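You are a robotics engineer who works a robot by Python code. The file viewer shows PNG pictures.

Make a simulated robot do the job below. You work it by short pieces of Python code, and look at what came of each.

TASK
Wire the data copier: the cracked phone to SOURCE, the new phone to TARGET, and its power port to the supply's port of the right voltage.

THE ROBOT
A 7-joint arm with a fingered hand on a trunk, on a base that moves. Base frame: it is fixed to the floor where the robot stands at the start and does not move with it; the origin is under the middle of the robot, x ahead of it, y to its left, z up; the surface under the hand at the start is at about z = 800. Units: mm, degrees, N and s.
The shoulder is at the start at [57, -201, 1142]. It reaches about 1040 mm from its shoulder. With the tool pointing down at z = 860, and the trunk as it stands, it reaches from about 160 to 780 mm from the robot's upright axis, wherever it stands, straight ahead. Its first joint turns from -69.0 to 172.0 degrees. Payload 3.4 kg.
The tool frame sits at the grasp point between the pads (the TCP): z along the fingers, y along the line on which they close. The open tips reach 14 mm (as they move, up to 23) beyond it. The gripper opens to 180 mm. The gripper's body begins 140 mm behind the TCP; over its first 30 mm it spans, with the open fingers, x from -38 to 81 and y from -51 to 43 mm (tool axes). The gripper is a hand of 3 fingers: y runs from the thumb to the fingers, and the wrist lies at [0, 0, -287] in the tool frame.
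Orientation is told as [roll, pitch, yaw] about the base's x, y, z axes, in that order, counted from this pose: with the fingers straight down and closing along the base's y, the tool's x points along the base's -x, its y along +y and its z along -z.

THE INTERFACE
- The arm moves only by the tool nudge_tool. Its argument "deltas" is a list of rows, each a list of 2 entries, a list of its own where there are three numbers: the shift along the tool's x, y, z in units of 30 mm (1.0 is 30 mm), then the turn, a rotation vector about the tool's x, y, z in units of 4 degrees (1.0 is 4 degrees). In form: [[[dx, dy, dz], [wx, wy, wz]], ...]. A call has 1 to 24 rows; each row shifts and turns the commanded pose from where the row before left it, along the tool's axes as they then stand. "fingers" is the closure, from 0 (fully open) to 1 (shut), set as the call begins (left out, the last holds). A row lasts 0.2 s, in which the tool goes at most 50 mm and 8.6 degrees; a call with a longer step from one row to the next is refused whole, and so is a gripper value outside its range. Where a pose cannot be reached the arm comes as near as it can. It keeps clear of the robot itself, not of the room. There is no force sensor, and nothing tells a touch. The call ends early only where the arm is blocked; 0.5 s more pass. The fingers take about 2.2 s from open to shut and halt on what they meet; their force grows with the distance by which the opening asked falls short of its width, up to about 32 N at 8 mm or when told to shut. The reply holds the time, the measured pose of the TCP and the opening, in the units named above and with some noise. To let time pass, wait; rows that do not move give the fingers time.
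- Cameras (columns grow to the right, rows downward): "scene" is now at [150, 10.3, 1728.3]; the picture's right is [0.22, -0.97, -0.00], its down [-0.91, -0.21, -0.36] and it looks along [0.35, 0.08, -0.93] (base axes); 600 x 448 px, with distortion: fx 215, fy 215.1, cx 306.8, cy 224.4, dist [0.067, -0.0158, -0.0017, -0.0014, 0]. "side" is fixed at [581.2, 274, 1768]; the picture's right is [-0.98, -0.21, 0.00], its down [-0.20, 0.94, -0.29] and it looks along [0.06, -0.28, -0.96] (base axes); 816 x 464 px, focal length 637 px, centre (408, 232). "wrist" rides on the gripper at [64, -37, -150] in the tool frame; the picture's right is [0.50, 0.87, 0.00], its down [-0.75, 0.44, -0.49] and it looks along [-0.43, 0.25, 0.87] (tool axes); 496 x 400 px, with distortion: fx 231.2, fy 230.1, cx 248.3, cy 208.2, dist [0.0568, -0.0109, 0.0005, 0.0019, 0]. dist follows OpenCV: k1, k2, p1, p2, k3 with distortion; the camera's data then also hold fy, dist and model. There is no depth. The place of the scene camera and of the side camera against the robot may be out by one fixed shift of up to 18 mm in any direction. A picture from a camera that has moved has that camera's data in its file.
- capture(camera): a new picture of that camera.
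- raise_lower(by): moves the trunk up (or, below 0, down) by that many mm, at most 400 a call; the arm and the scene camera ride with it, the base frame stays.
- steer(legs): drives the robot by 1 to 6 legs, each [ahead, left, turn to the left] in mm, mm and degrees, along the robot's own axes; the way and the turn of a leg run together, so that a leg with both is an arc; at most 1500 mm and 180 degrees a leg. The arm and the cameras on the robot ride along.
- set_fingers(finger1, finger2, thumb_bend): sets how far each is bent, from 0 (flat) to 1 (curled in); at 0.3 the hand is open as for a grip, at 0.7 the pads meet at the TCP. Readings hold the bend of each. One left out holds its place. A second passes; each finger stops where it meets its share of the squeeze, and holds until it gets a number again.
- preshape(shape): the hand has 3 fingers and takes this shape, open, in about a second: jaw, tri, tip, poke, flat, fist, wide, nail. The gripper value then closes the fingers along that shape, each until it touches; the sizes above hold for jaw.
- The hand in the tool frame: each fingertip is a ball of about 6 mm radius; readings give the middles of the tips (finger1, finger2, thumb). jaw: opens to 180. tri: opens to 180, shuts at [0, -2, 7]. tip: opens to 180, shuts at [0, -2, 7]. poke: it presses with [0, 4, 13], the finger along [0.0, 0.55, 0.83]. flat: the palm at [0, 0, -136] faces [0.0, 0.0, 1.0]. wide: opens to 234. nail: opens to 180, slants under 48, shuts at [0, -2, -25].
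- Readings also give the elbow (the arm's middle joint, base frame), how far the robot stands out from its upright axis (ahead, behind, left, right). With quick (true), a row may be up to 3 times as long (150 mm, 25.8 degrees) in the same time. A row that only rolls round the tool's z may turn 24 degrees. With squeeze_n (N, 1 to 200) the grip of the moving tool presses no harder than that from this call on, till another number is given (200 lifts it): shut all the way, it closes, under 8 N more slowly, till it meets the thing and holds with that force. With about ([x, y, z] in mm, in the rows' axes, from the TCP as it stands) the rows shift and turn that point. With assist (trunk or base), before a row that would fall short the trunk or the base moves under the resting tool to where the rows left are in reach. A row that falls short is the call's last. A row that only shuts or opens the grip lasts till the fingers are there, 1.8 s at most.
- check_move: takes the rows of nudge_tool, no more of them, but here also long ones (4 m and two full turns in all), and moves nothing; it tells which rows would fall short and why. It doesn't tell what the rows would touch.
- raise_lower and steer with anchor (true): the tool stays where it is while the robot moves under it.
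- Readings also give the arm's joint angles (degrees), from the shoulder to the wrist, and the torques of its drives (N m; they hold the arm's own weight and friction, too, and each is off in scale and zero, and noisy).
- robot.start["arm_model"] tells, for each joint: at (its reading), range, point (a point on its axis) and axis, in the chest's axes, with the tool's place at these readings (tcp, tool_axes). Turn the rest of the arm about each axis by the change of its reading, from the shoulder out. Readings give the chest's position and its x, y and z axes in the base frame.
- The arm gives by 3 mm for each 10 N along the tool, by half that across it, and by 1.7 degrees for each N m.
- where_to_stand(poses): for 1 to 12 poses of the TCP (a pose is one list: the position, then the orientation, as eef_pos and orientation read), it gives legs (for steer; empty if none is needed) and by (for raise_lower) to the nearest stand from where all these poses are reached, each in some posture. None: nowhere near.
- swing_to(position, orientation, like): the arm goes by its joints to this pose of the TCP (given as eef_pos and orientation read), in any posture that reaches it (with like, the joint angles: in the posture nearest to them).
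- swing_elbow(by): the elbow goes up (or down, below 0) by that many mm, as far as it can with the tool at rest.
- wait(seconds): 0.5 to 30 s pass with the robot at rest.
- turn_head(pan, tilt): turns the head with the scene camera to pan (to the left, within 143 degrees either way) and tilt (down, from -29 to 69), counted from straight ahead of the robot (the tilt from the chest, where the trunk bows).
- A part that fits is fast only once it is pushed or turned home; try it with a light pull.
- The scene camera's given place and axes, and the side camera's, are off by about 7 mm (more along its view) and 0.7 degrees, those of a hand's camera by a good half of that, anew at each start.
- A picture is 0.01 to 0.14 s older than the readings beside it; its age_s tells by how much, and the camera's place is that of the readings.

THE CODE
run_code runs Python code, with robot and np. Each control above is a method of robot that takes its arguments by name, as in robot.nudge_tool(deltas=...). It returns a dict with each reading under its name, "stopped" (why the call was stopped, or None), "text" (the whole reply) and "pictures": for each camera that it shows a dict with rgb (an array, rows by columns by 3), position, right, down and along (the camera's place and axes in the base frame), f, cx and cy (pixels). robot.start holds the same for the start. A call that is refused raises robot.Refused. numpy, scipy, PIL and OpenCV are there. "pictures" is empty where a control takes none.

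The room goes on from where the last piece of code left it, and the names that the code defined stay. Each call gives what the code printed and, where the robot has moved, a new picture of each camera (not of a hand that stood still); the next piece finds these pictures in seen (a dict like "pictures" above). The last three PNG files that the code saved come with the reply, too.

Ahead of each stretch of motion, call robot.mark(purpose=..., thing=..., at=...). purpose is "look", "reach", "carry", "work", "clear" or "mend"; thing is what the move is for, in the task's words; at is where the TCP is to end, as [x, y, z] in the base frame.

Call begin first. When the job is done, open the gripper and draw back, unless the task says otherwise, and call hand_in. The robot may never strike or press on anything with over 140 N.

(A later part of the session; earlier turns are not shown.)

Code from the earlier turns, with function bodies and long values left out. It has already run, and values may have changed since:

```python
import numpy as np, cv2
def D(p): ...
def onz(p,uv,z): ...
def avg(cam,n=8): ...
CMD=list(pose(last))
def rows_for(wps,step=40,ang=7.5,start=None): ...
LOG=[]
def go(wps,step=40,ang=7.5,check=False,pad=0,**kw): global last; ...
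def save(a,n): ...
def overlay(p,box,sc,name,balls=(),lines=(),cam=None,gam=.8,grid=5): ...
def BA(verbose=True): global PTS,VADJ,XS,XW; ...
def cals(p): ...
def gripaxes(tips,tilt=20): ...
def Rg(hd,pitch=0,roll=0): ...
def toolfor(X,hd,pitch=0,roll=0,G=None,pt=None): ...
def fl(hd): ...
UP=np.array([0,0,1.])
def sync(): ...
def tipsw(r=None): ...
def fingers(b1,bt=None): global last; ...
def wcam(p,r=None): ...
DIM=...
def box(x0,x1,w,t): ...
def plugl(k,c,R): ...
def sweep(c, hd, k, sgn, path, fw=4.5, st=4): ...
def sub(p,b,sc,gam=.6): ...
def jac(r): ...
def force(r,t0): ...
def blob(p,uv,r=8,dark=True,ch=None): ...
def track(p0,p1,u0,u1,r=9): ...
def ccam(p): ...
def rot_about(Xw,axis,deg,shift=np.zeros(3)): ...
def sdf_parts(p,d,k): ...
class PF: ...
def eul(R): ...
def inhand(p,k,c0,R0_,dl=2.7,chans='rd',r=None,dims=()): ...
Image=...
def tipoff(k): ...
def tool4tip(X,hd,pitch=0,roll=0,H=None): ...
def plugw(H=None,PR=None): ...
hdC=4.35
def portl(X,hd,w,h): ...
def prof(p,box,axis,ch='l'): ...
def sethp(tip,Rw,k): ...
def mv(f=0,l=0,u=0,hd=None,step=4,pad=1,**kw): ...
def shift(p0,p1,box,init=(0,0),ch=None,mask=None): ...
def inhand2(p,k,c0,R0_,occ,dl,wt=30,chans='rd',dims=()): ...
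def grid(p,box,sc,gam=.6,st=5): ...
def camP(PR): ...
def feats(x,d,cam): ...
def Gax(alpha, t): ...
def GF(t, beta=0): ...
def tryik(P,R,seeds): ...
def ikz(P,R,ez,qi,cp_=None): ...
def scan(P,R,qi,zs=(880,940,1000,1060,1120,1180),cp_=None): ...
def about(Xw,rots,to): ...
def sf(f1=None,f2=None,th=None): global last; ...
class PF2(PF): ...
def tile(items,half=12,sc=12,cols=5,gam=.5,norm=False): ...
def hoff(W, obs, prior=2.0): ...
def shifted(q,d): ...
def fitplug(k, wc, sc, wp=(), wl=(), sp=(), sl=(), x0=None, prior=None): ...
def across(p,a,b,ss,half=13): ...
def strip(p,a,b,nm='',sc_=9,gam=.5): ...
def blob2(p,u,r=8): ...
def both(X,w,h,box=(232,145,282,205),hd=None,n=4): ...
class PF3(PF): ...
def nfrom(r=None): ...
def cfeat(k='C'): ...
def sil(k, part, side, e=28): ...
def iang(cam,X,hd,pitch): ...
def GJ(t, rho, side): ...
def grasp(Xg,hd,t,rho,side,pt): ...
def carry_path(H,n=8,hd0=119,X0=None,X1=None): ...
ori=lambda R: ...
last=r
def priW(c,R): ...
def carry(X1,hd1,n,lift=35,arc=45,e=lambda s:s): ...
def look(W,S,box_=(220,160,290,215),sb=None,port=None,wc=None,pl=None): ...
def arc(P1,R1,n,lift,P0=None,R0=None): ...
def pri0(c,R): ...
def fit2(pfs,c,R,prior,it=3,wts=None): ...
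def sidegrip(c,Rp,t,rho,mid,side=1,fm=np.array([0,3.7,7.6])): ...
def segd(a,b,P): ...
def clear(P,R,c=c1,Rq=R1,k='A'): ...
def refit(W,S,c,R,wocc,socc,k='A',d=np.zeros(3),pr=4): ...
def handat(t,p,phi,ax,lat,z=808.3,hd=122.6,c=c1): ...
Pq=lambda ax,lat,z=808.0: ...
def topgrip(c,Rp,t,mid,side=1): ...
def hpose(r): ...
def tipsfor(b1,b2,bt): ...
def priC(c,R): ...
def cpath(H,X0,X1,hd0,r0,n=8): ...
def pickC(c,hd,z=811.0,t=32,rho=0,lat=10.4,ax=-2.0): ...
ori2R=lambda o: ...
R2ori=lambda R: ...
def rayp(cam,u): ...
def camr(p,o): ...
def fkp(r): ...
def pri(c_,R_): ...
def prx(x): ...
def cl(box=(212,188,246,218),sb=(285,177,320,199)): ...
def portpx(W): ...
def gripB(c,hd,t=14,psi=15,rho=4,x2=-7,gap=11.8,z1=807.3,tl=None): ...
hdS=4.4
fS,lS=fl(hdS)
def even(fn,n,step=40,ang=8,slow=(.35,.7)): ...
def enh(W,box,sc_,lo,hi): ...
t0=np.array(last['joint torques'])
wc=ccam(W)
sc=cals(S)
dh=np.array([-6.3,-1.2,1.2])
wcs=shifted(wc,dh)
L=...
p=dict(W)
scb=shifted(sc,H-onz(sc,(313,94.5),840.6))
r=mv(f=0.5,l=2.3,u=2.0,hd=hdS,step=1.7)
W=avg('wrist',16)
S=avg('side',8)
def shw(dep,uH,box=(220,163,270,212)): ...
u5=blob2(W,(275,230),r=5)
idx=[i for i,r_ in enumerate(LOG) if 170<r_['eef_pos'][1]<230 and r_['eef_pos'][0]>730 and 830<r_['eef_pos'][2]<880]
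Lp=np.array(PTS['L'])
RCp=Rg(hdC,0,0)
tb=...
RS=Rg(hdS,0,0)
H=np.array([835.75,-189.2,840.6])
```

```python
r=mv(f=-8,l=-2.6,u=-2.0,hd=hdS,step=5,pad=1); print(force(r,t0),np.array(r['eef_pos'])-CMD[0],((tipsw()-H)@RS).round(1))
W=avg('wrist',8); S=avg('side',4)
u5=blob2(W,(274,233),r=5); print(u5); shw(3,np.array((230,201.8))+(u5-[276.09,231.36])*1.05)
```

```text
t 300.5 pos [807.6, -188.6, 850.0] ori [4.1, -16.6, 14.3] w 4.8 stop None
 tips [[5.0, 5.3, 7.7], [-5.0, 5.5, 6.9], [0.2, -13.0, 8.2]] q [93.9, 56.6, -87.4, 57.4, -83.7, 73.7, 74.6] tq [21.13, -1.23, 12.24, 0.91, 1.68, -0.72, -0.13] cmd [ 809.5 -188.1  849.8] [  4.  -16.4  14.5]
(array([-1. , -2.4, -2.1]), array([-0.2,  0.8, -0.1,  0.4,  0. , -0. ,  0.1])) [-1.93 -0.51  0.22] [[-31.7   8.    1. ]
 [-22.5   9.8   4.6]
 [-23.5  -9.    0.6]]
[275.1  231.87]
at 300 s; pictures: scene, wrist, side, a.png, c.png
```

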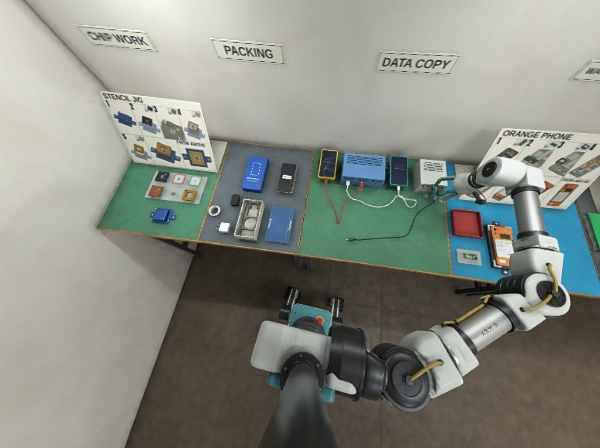

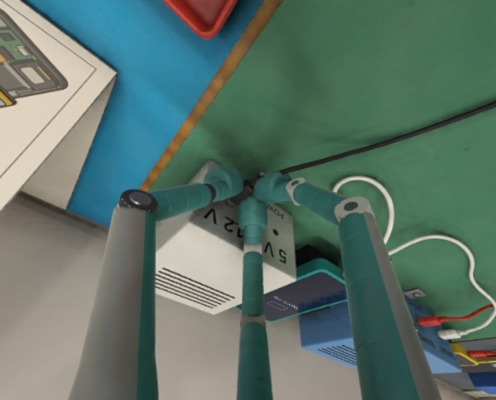

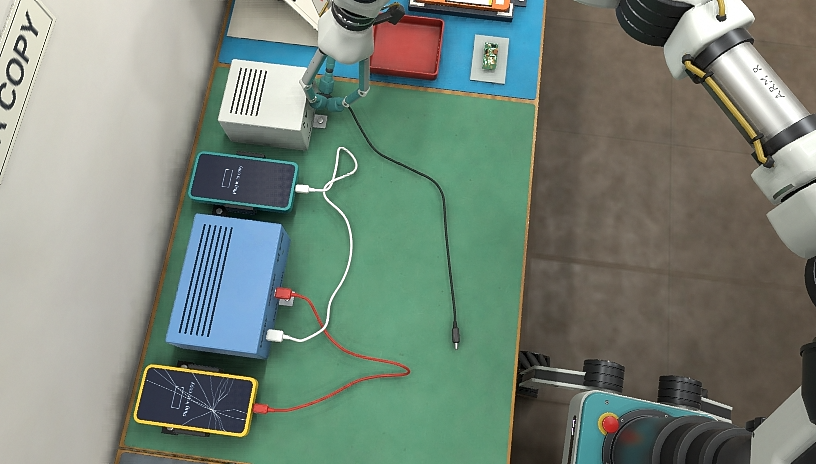

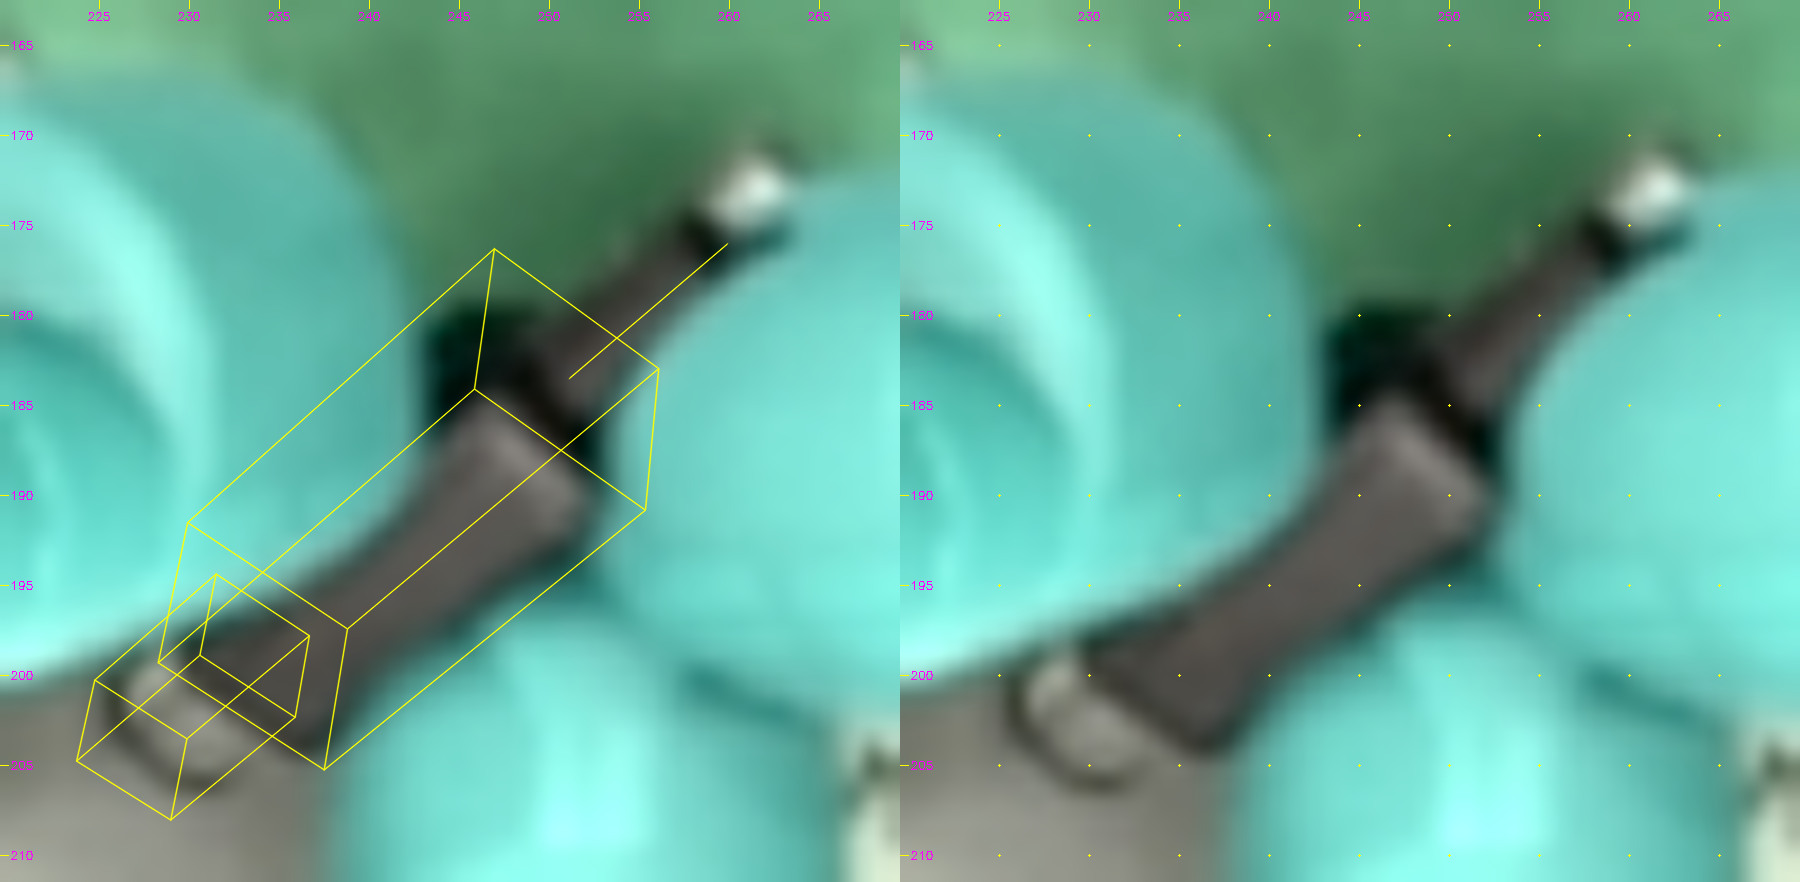

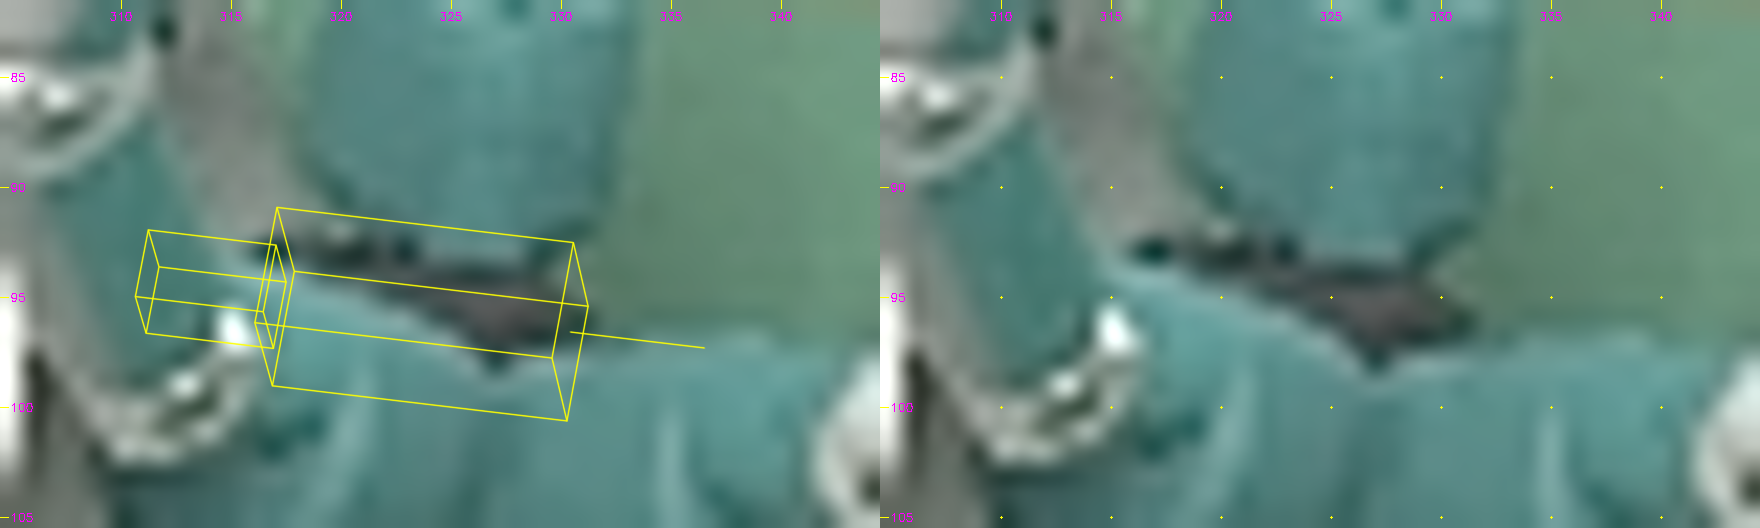

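```python
r=sf(.685,.682,.605); print(force(r,t0),np.array(r['eef_pos'])-CMD[0],((tipsw()-H)@RS).round(1))
W=avg('wrist',8); S=avg('side',4)
u5=blob2(W,(274,233),r=5); print(u5); shw(3,np.array((230,201.8))+(u5-[276.09,231.36])*1.05)
```

```text
bend [0.68, 0.7, 0.59] tips [[7.5, 7.4, 8.3], [-6.3, 2.7, 7.0], [-0.5, -32.1, 7.4]] pos [808.1, -187.9, 853.7] [4.3, -16.8, 14.3] None
(array([-2.1,  0.9,  3.1]), array([ 0.2, -0.1, -0.2, -0.1,  0. ,  0. ,  0.1])) [-1.43  0.19  3.92] [[-33.7  10.4   3.5]
 [-20.2   8.    8.4]
 [-18.8 -27.    3.9]]
[272.8  227.64]
at 302 s; pictures: scene, wrist, side, a.png, c.png
```

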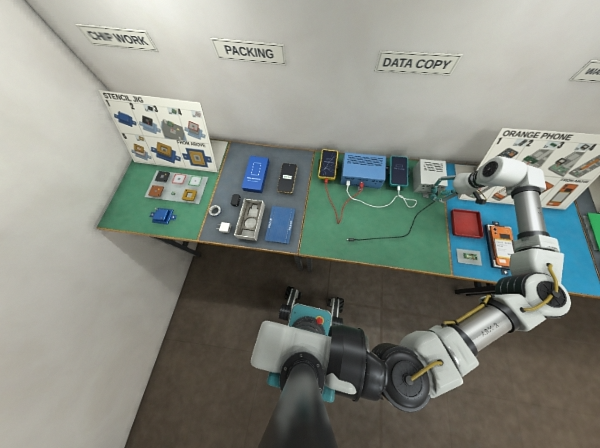

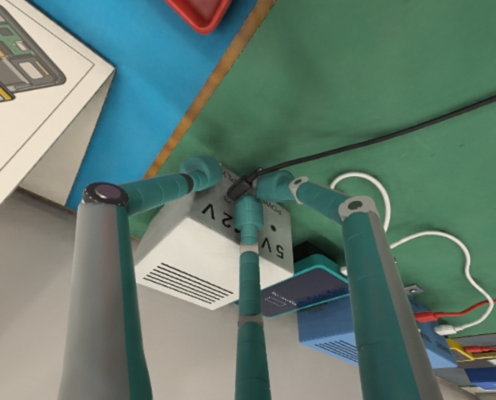

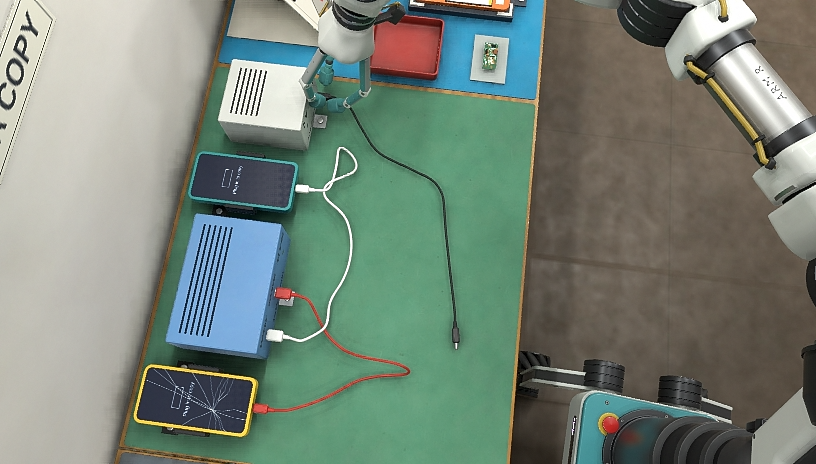

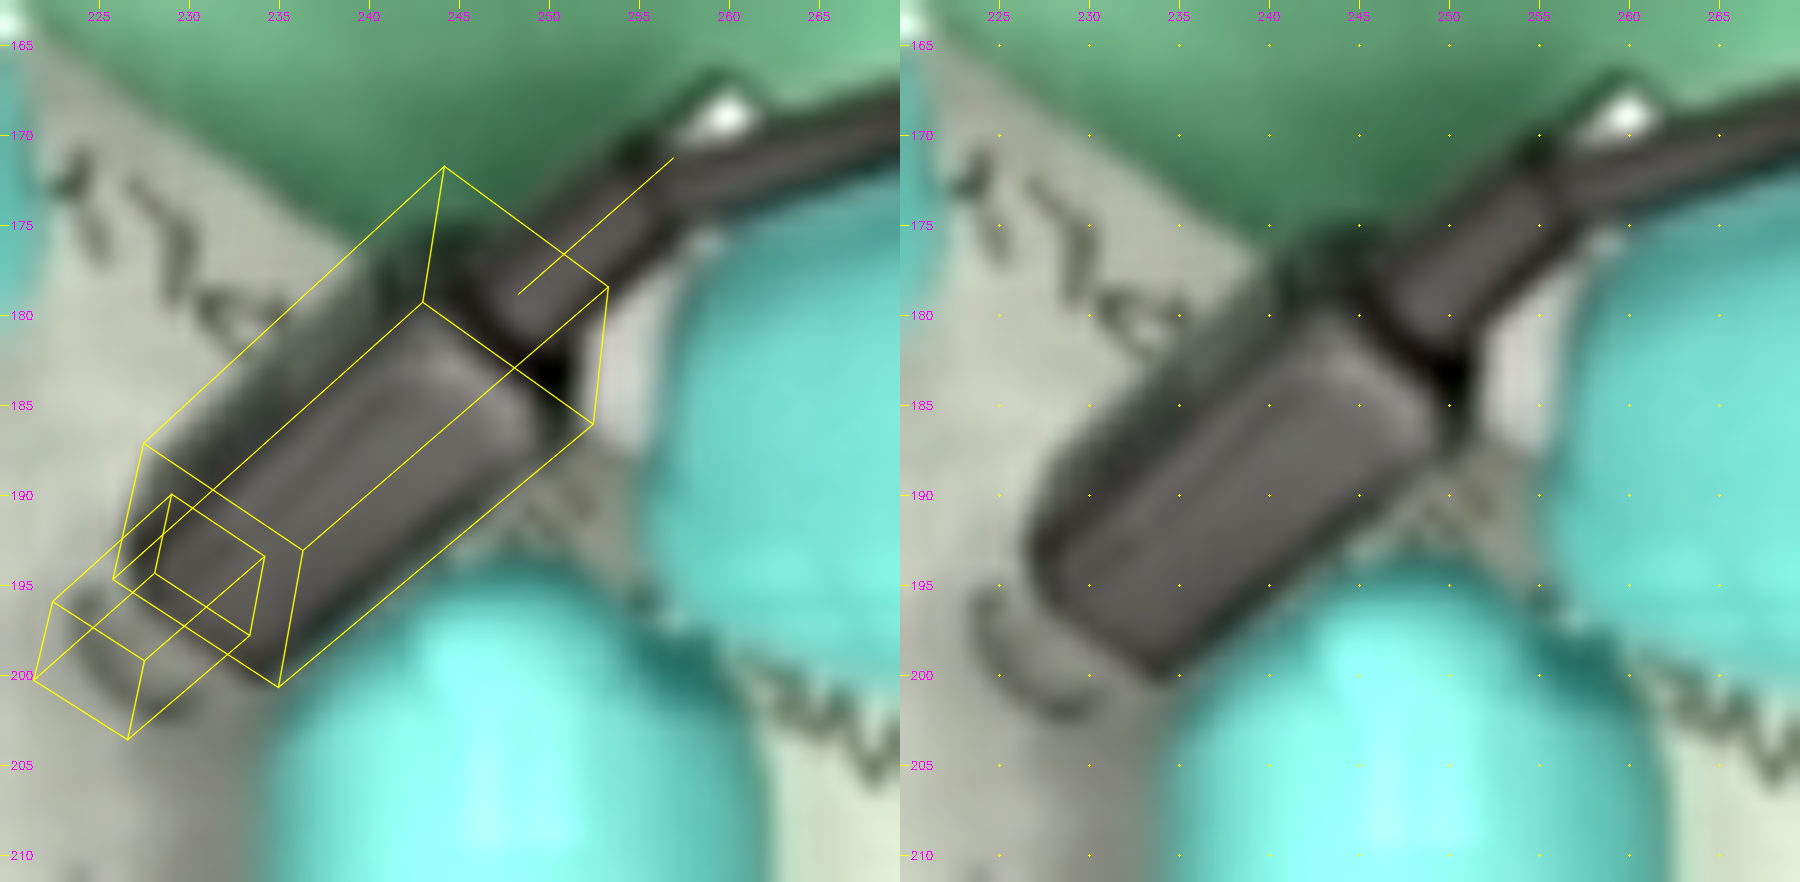

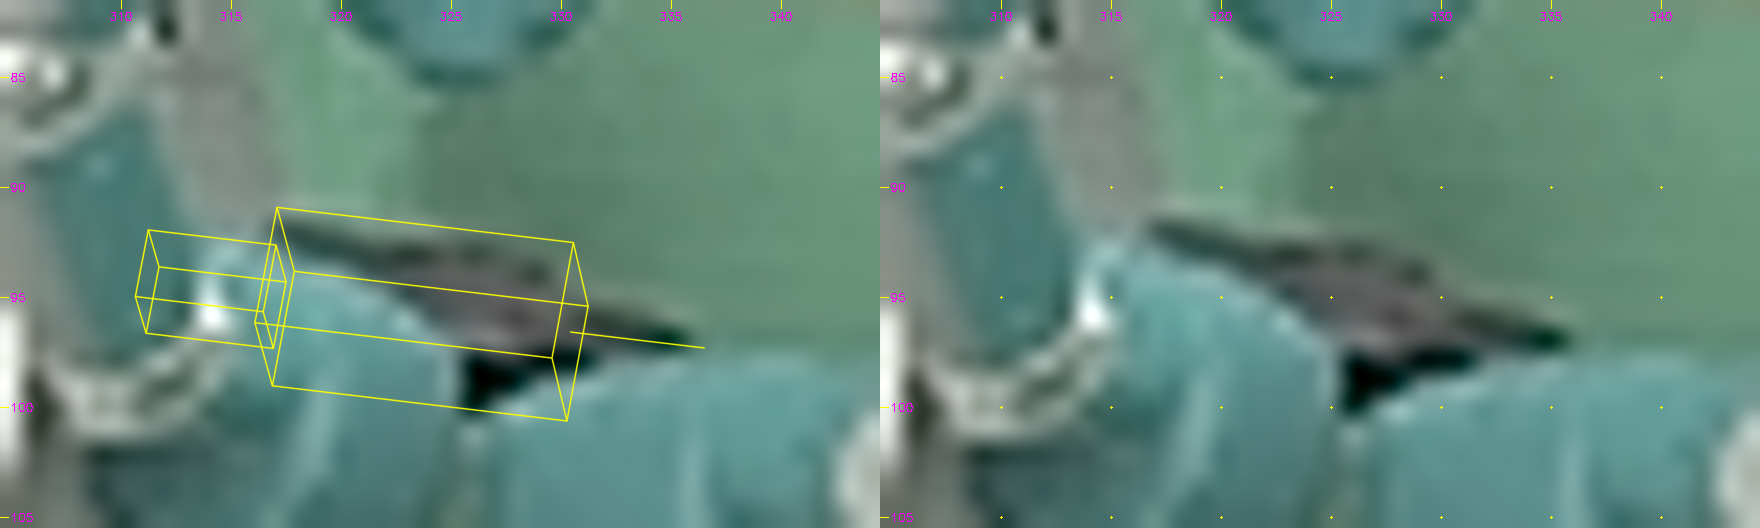

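```python
Hc=H+np.array([1,0,-1.2]); cP=Hc-16.5*fS
tl=np.array([[8.5,5.5,7.8],[-9.2,4.8,7.3],[-.3,-29,7.4]])
def rearpose(t,psi,p1,rho=0):
    R=Rg(hdS,t,rho)@ori2R([0,0,psi]); return cP+RS@np.array(p1,float)-R@tl[0],R
seq=[(19,10,(-21,11.5,2.5),3),(26,9,(-20.5,11.5,2),2),(33,5,(-20,11.5,2),1),(39,-1,(-19.5,11.5,2),0),(43,-8,(-19,11.5,2),0),(46,-15,(-18.5,11.5,1.5),0),(47,-22,(-18,11,1),0),(47,-29,(-17.5,10.5,.5),0)]
wps=[rearpose(*s) for s in seq]
for P_,R_ in wps:
    X=(P_+tl@R_.T-cP)@RS; print(X.round(1).tolist(),(sdf_parts(X,DIM['B'],'B').min(-1)-6).round(1),'d2',((P_+R_@np.array([-30,20.5,-21])-Hc)@RS).round(1))
rows,_=rows_for(wps,40,8.5); txt=robot.check_move(deltas=rows)['text']; print(len(rows),txt,R2ori(wps[-1][1]))
if 'every row' in txt:
    robot.mark(purpose='reach',thing='black power cable, strain relief of the plug in the supply',at=[float(v) for v in wps[-1][0]])
    r=go(wps,ang=8.5,pad=1,squeeze_n=12); t0=np.array(r['joint torques']); print(np.array(r['eef_pos'])-CMD[0],((tipsw()-(H-16.5*fS))@RS).round(1))
    W=avg('wrist',6); S=avg('side',4)
    look(W,S,(222,160,292,220),pl=plugl('B',cP,RS),sb=(302,78,352,110))
```

```text
[[-21.0, 11.5, 2.5], [-4.6, 13.9, 8.8], [-6.7, -20.9, 6.0]] [ 3.4  4.6 10.4] d2 [-13.8  31.4  42.3]
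[[-20.5, 11.5, 2.0], [-4.9, 13.6, 10.2], [-7.5, -21.2, 7.5]] [ 3.2  5.1 11. ] d2 [-17.9  31.3  44.2]
[[-20.0, 11.5, 2.0], [-5.4, 12.3, 12.1], [-10.0, -22.1, 8.3]] [ 3.2  5.3 12.1] d2 [-21.3  29.3  46.6]
[[-19.5, 11.5, 2.0], [-6.1, 10.5, 13.5], [-13.4, -23.1, 7.5]] [ 3.1  5.2 13.3] d2 [-24.   25.8  48.8]
[[-19.0, 11.5, 2.0], [-6.6, 8.3, 14.3], [-16.4, -23.9, 5.0]] [ 3.1  4.7 14.4] d2 [-25.7  21.   50.5]
[[-18.5, 11.5, 1.5], [-7.1, 6.2, 14.0], [-19.1, -24.1, 1.5]] [ 3.   3.7 15.5] d2 [-27.2  16.   51. ]
[[-18.0, 11.0, 1.0], [-7.4, 3.7, 13.2], [-21.5, -24.3, -2.2]] [ 2.4  2.4 16. ] d2 [-27.4  10.5  50.9]
[[-17.5, 10.5, 0.5], [-7.5, 1.3, 11.9], [-24.0, -23.9, -5.8]] [ 1.8  1.2 16.2] d2 [-27.1   5.   50.1]
9 every row is in reach
fingertips at the last pose, as now bent (base frame): [[803.0, -180.0, 843.0], [809.0, -191.0, 850.0], [796.0, -219.0, 834.0]] [ 27.47 -39.77 -34.7 ]
t 305.3 pos [799.0, -190.1, 850.4] ori [27.0, -39.7, -34.7] w 20.6 stop None
 tips [[9.9, 5.6, 7.2], [-9.8, 7.6, 6.9], [0.4, -28.4, 6.7]] q [85.7, 76.0, -87.1, 91.1, -107.2, 36.4, 137.8] tq [14.45, 2.69, 12.62, -0.07, 0.75, -0.45, -0.29] cmd [ 800.3 -190.4  848.7] [ 27.5 -39.8 -34.7]
[-1.28  0.33  1.69] [[-19.   11.6   0.5]
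 [ -6.8   3.8  14. ]
 [-25.1 -22.8  -5. ]]
at 305 s; pictures: scene, wrist, side, a.png, c.png
```

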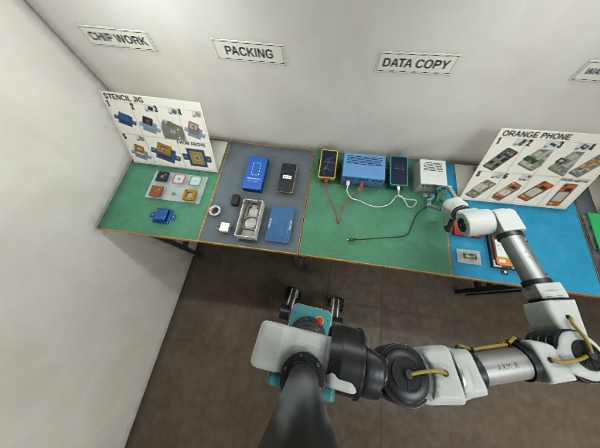

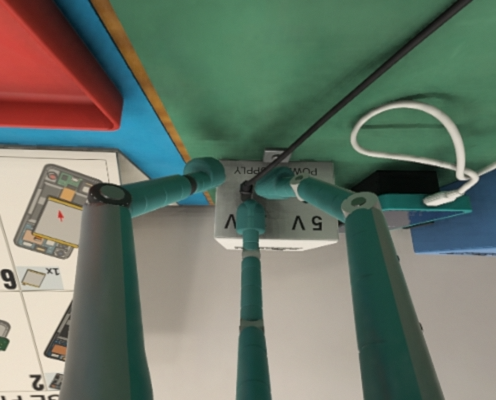

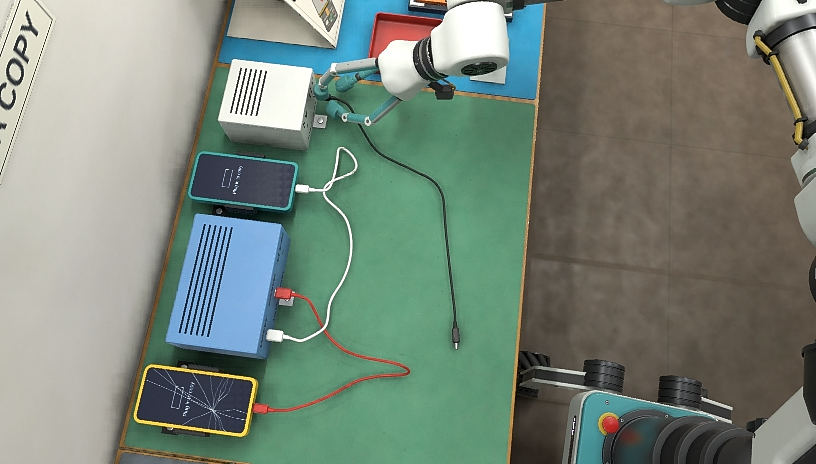

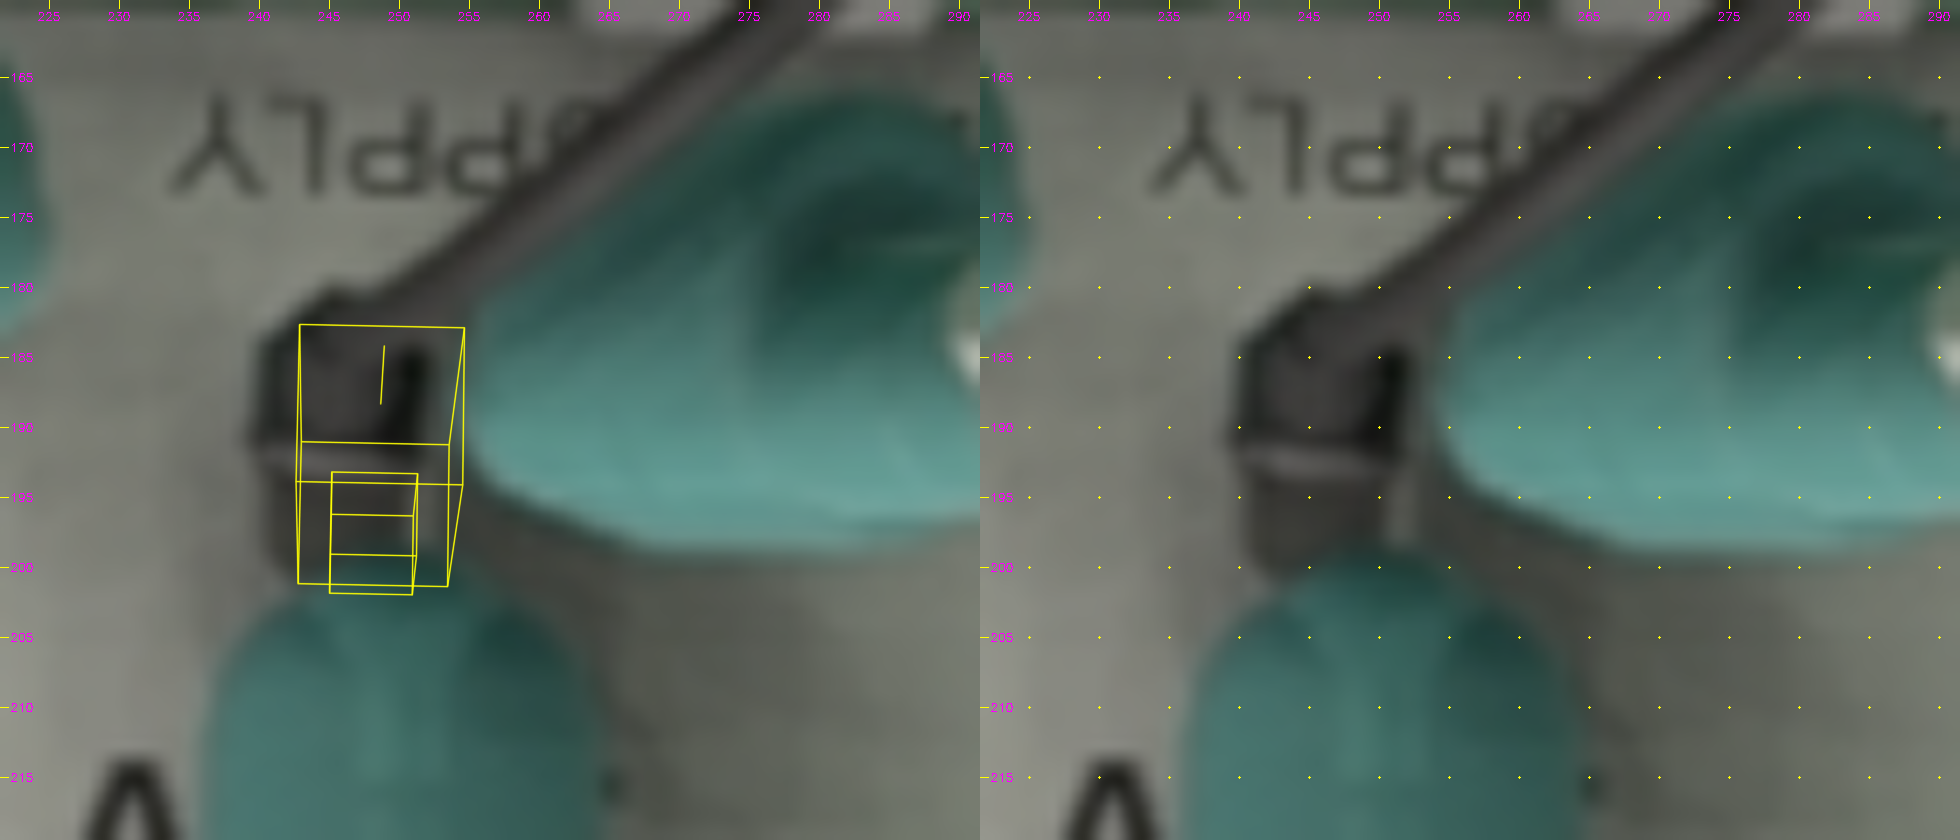

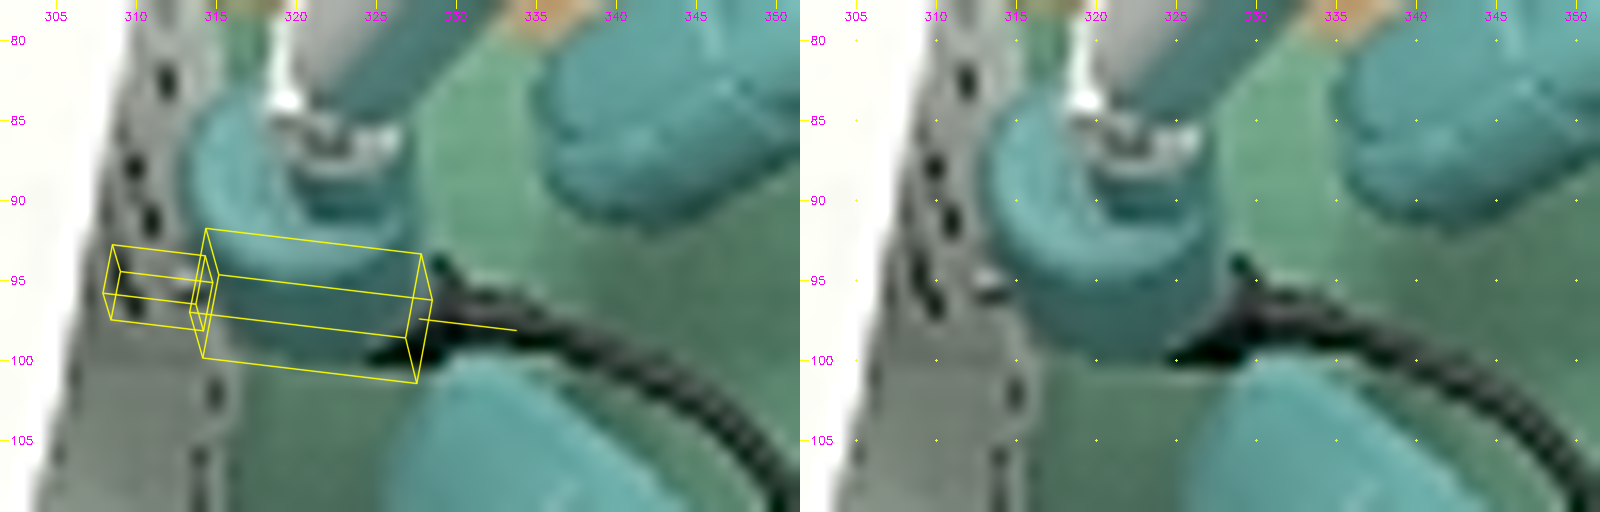

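```python
r=mv(f=1,l=-1.2,u=-3.0,hd=hdS,step=4,pad=0)
r=sf(.703,.66,.70); print(force(r,t0),np.array(r['eef_pos'])-CMD[0],((tipsw()-(H-16.5*fS))@RS).round(1))
W=avg('wrist',8); S=avg('side',4)
def v2(box=(222,165,277,215)):
    save(enh(W,box,18,15,150),'a.png'); save(grid(S,(302,78,352,110),18,.7),'c.png')
v2()
```

```text
t 305.8 pos [801.9, -191.9, 848.7] ori [27.1, -39.7, -34.7] w 20.5 stop None
 tips [[9.9, 5.6, 7.2], [-9.8, 7.6, 6.9], [0.4, -28.4, 6.7]] q [85.5, 75.8, -87.1, 90.6, -106.9, 36.0, 137.4] tq [13.81, 2.91, 11.97, -0.33, 0.73, -0.49, -0.29] cmd [ 801.4 -191.6  845.7] [ 27.5 -39.8 -34.7]
bend [0.69, 0.66, 0.69] tips [[6.3, 6.2, 7.6], [-13.2, 7.9, 6.9], [-0.3, -10.5, 8.7]] pos [799.1, -192.6, 846.8] [27.0, -39.6, -34.7] None
(array([-2.7, -1.1, -0.9]), array([-0. ,  0.5, -0.3,  0.5, -0.2, -0. ,  0.1])) [-2.27 -1.05  1.09] [[-16.5   7.9  -0.9]
 [ -4.7  -0.1  12.6]
 [-17.3 -10.   -3.3]]
at 307 s; pictures: scene, wrist, side, a.png, c.png
```

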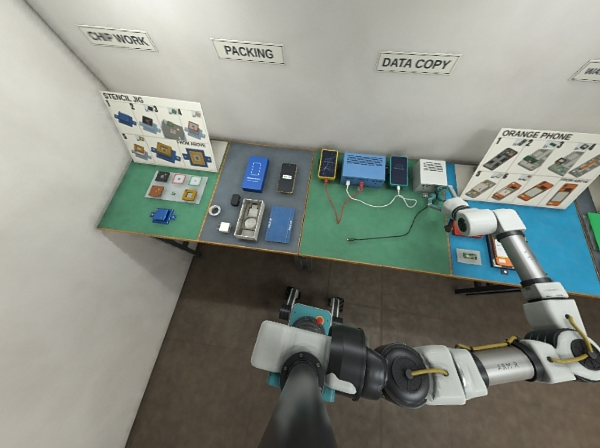

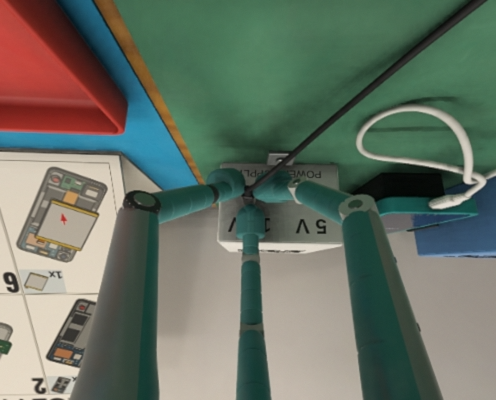

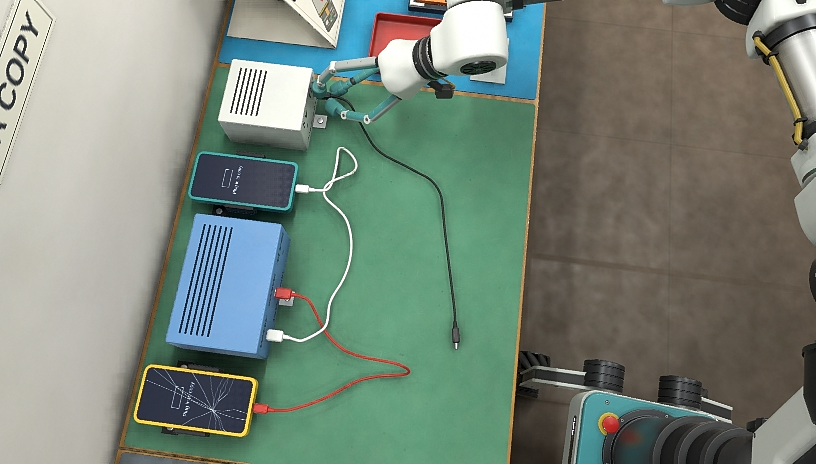

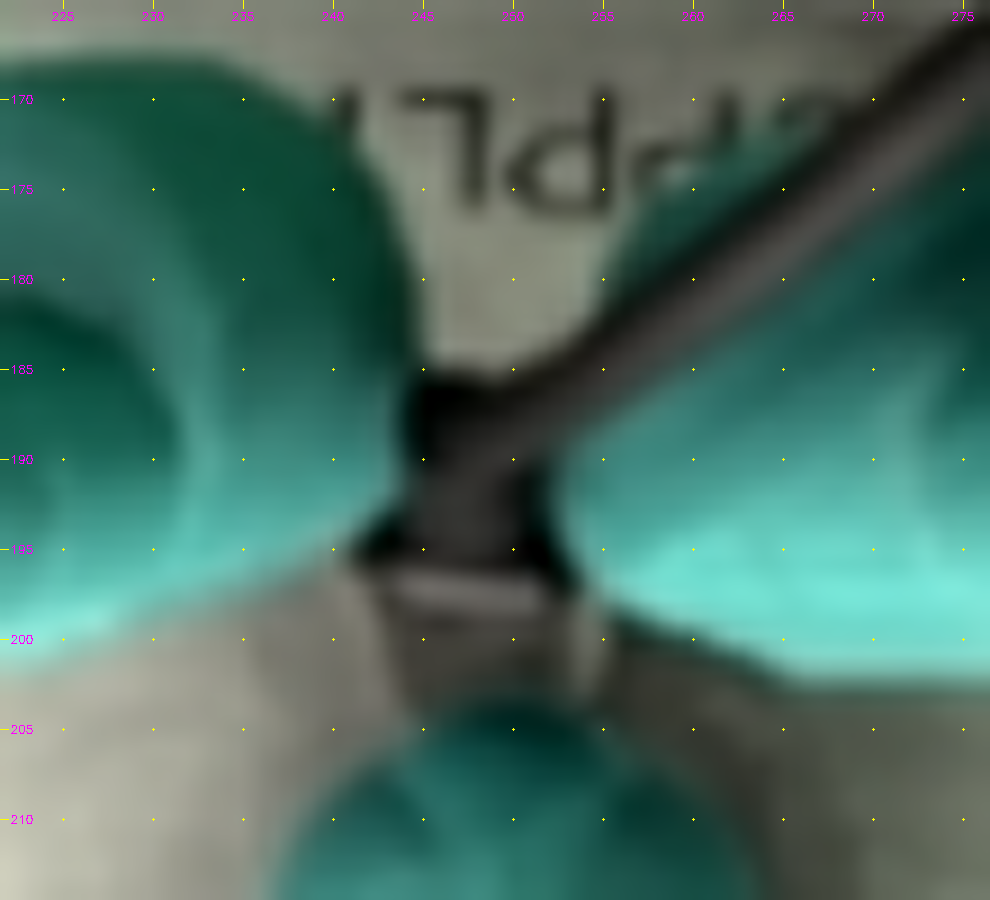

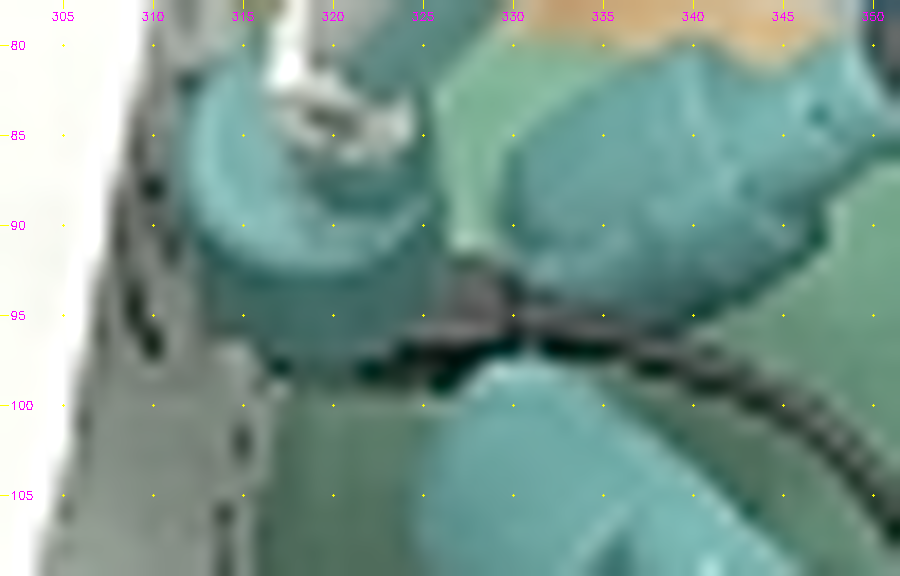

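```python
robot.mark(purpose='work',thing='black power cable, plug into the supply 12 V port',at=[float(v) for v in CMD[0]+8*fS])
P0_=CMD[0].copy(); o_=1.6*lS-.3*UP
r=go([(P0_+2*fS+o_,CMD[1]),(P0_+12*fS+o_,CMD[1],3.4)],pad=1); print(force(r,t0),np.array(r['eef_pos'])-CMD[0],((tipsw()-(H-16.5*fS))@RS).round(1))
W=avg('wrist',8); S=avg('side',4); v2()
```

```text
t 308.9 pos [812.0, -192.4, 844.5] ori [26.7, -39.6, -34.6] w 0.0 stop None
 tips [[10.0, 2.9, 7.4], [-13.9, 7.9, 5.6], [0.3, -6.7, 6.7]] q [85.3, 74.2, -86.9, 88.7, -106.8, 36.4, 136.9] tq [17.7, -0.62, 15.36, 1.35, 1.09, -2.06, -0.19] cmd [ 813.2 -189.   845.4] [ 27.5 -39.8 -34.7]
(array([-4.7, -3.1, -2.3]), array([ 0.3, -0.1,  0. ,  0.2, -0.1,  0. ,  0.1])) [-1.22 -3.36 -0.91] [[-7.1  5.9 -6.6]
 [ 7.6 -1.3 11.6]
 [-5.  -7.1 -3.2]]
at 309 s; pictures: scene, wrist, side, a.png, c.png
```

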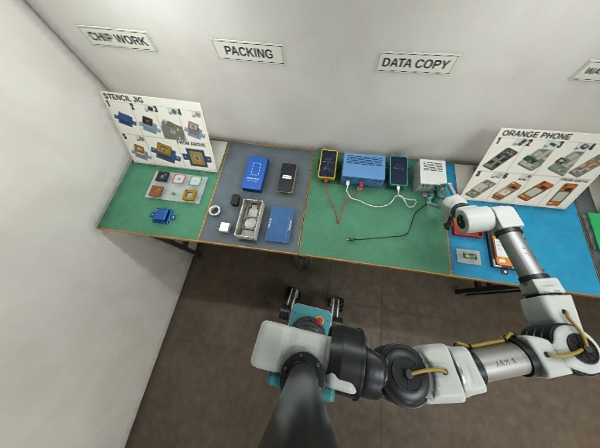

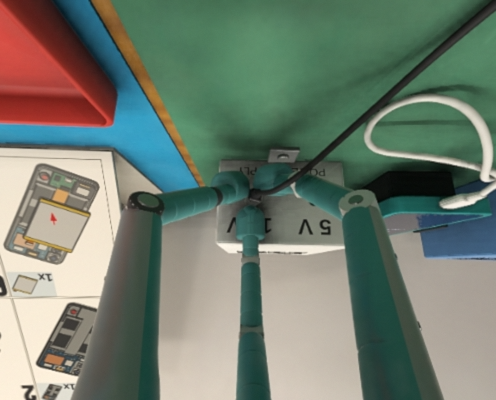

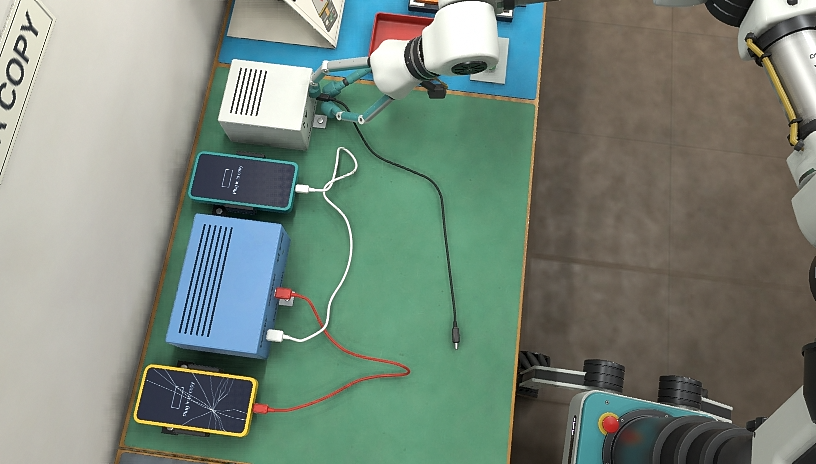

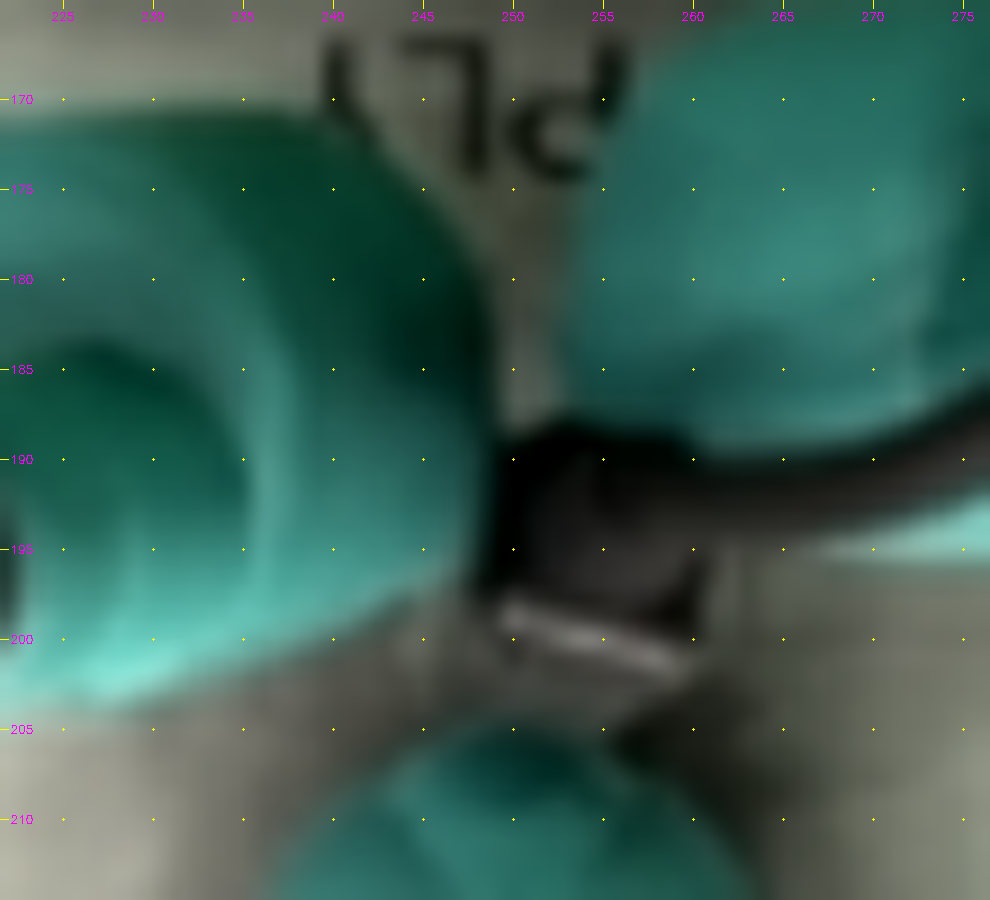

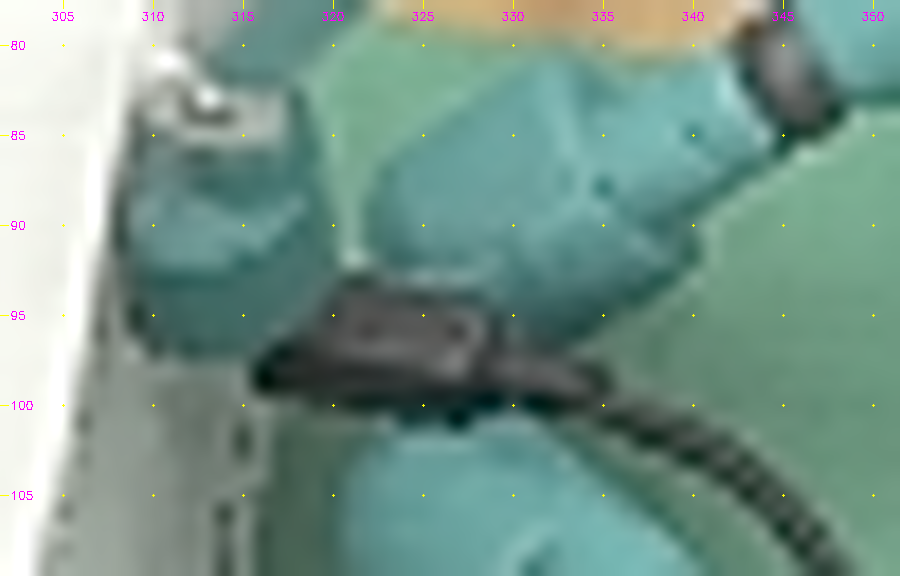

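```python
robot.mark(purpose='mend',thing='black power cable, plug in the supply: pinch the relief higher',at=[float(v) for v in CMD[0]-11*fS+6*UP])
r=sf(.665,.678,.635)
r=go([(CMD[0]-7*fS-1.0*lS,CMD[1]),(CMD[0]-12*fS-1.0*lS+2.5*UP,CMD[1]),(CMD[0]-12.5*fS-1.0*lS+6*UP,CMD[1])],pad=1); t0=np.array(r['joint torques'])
print(np.array(r['eef_pos'])-CMD[0],((tipsw()-(H-16.5*fS))@RS).round(1))
W=avg('wrist',8); S=avg('side',6); v2()
```

```text
bend [0.67, 0.67, 0.62] tips [[11.9, 3.0, 7.9], [-13.1, 6.0, 7.0], [0.3, -22.9, 7.0]] pos [812.1, -188.4, 847.3] [27.1, -39.6, -34.7] None
t 311.7 pos [801.3, -190.9, 852.9] ori [27.1, -39.6, -34.7] w 17.4 stop None
 tips [[13.5, 6.5, 8.9], [-10.8, 6.7, 7.1], [0.3, -21.7, 6.8]] q [85.4, 76.0, -86.3, 90.9, -106.8, 36.8, 137.2] tq [14.71, 3.45, 12.58, 0.41, 0.59, -0.38, -0.23] cmd [ 800.8 -191.   851.4] [ 27.5 -39.8 -34.7]
[0.47 0.09 1.49] [[-17.4  13.2  -0.1]
 [ -4.1   1.5  16.7]
 [-20.5 -17.9  -0.2]]
at 312 s; pictures: scene, wrist, side, a.png, c.png
```

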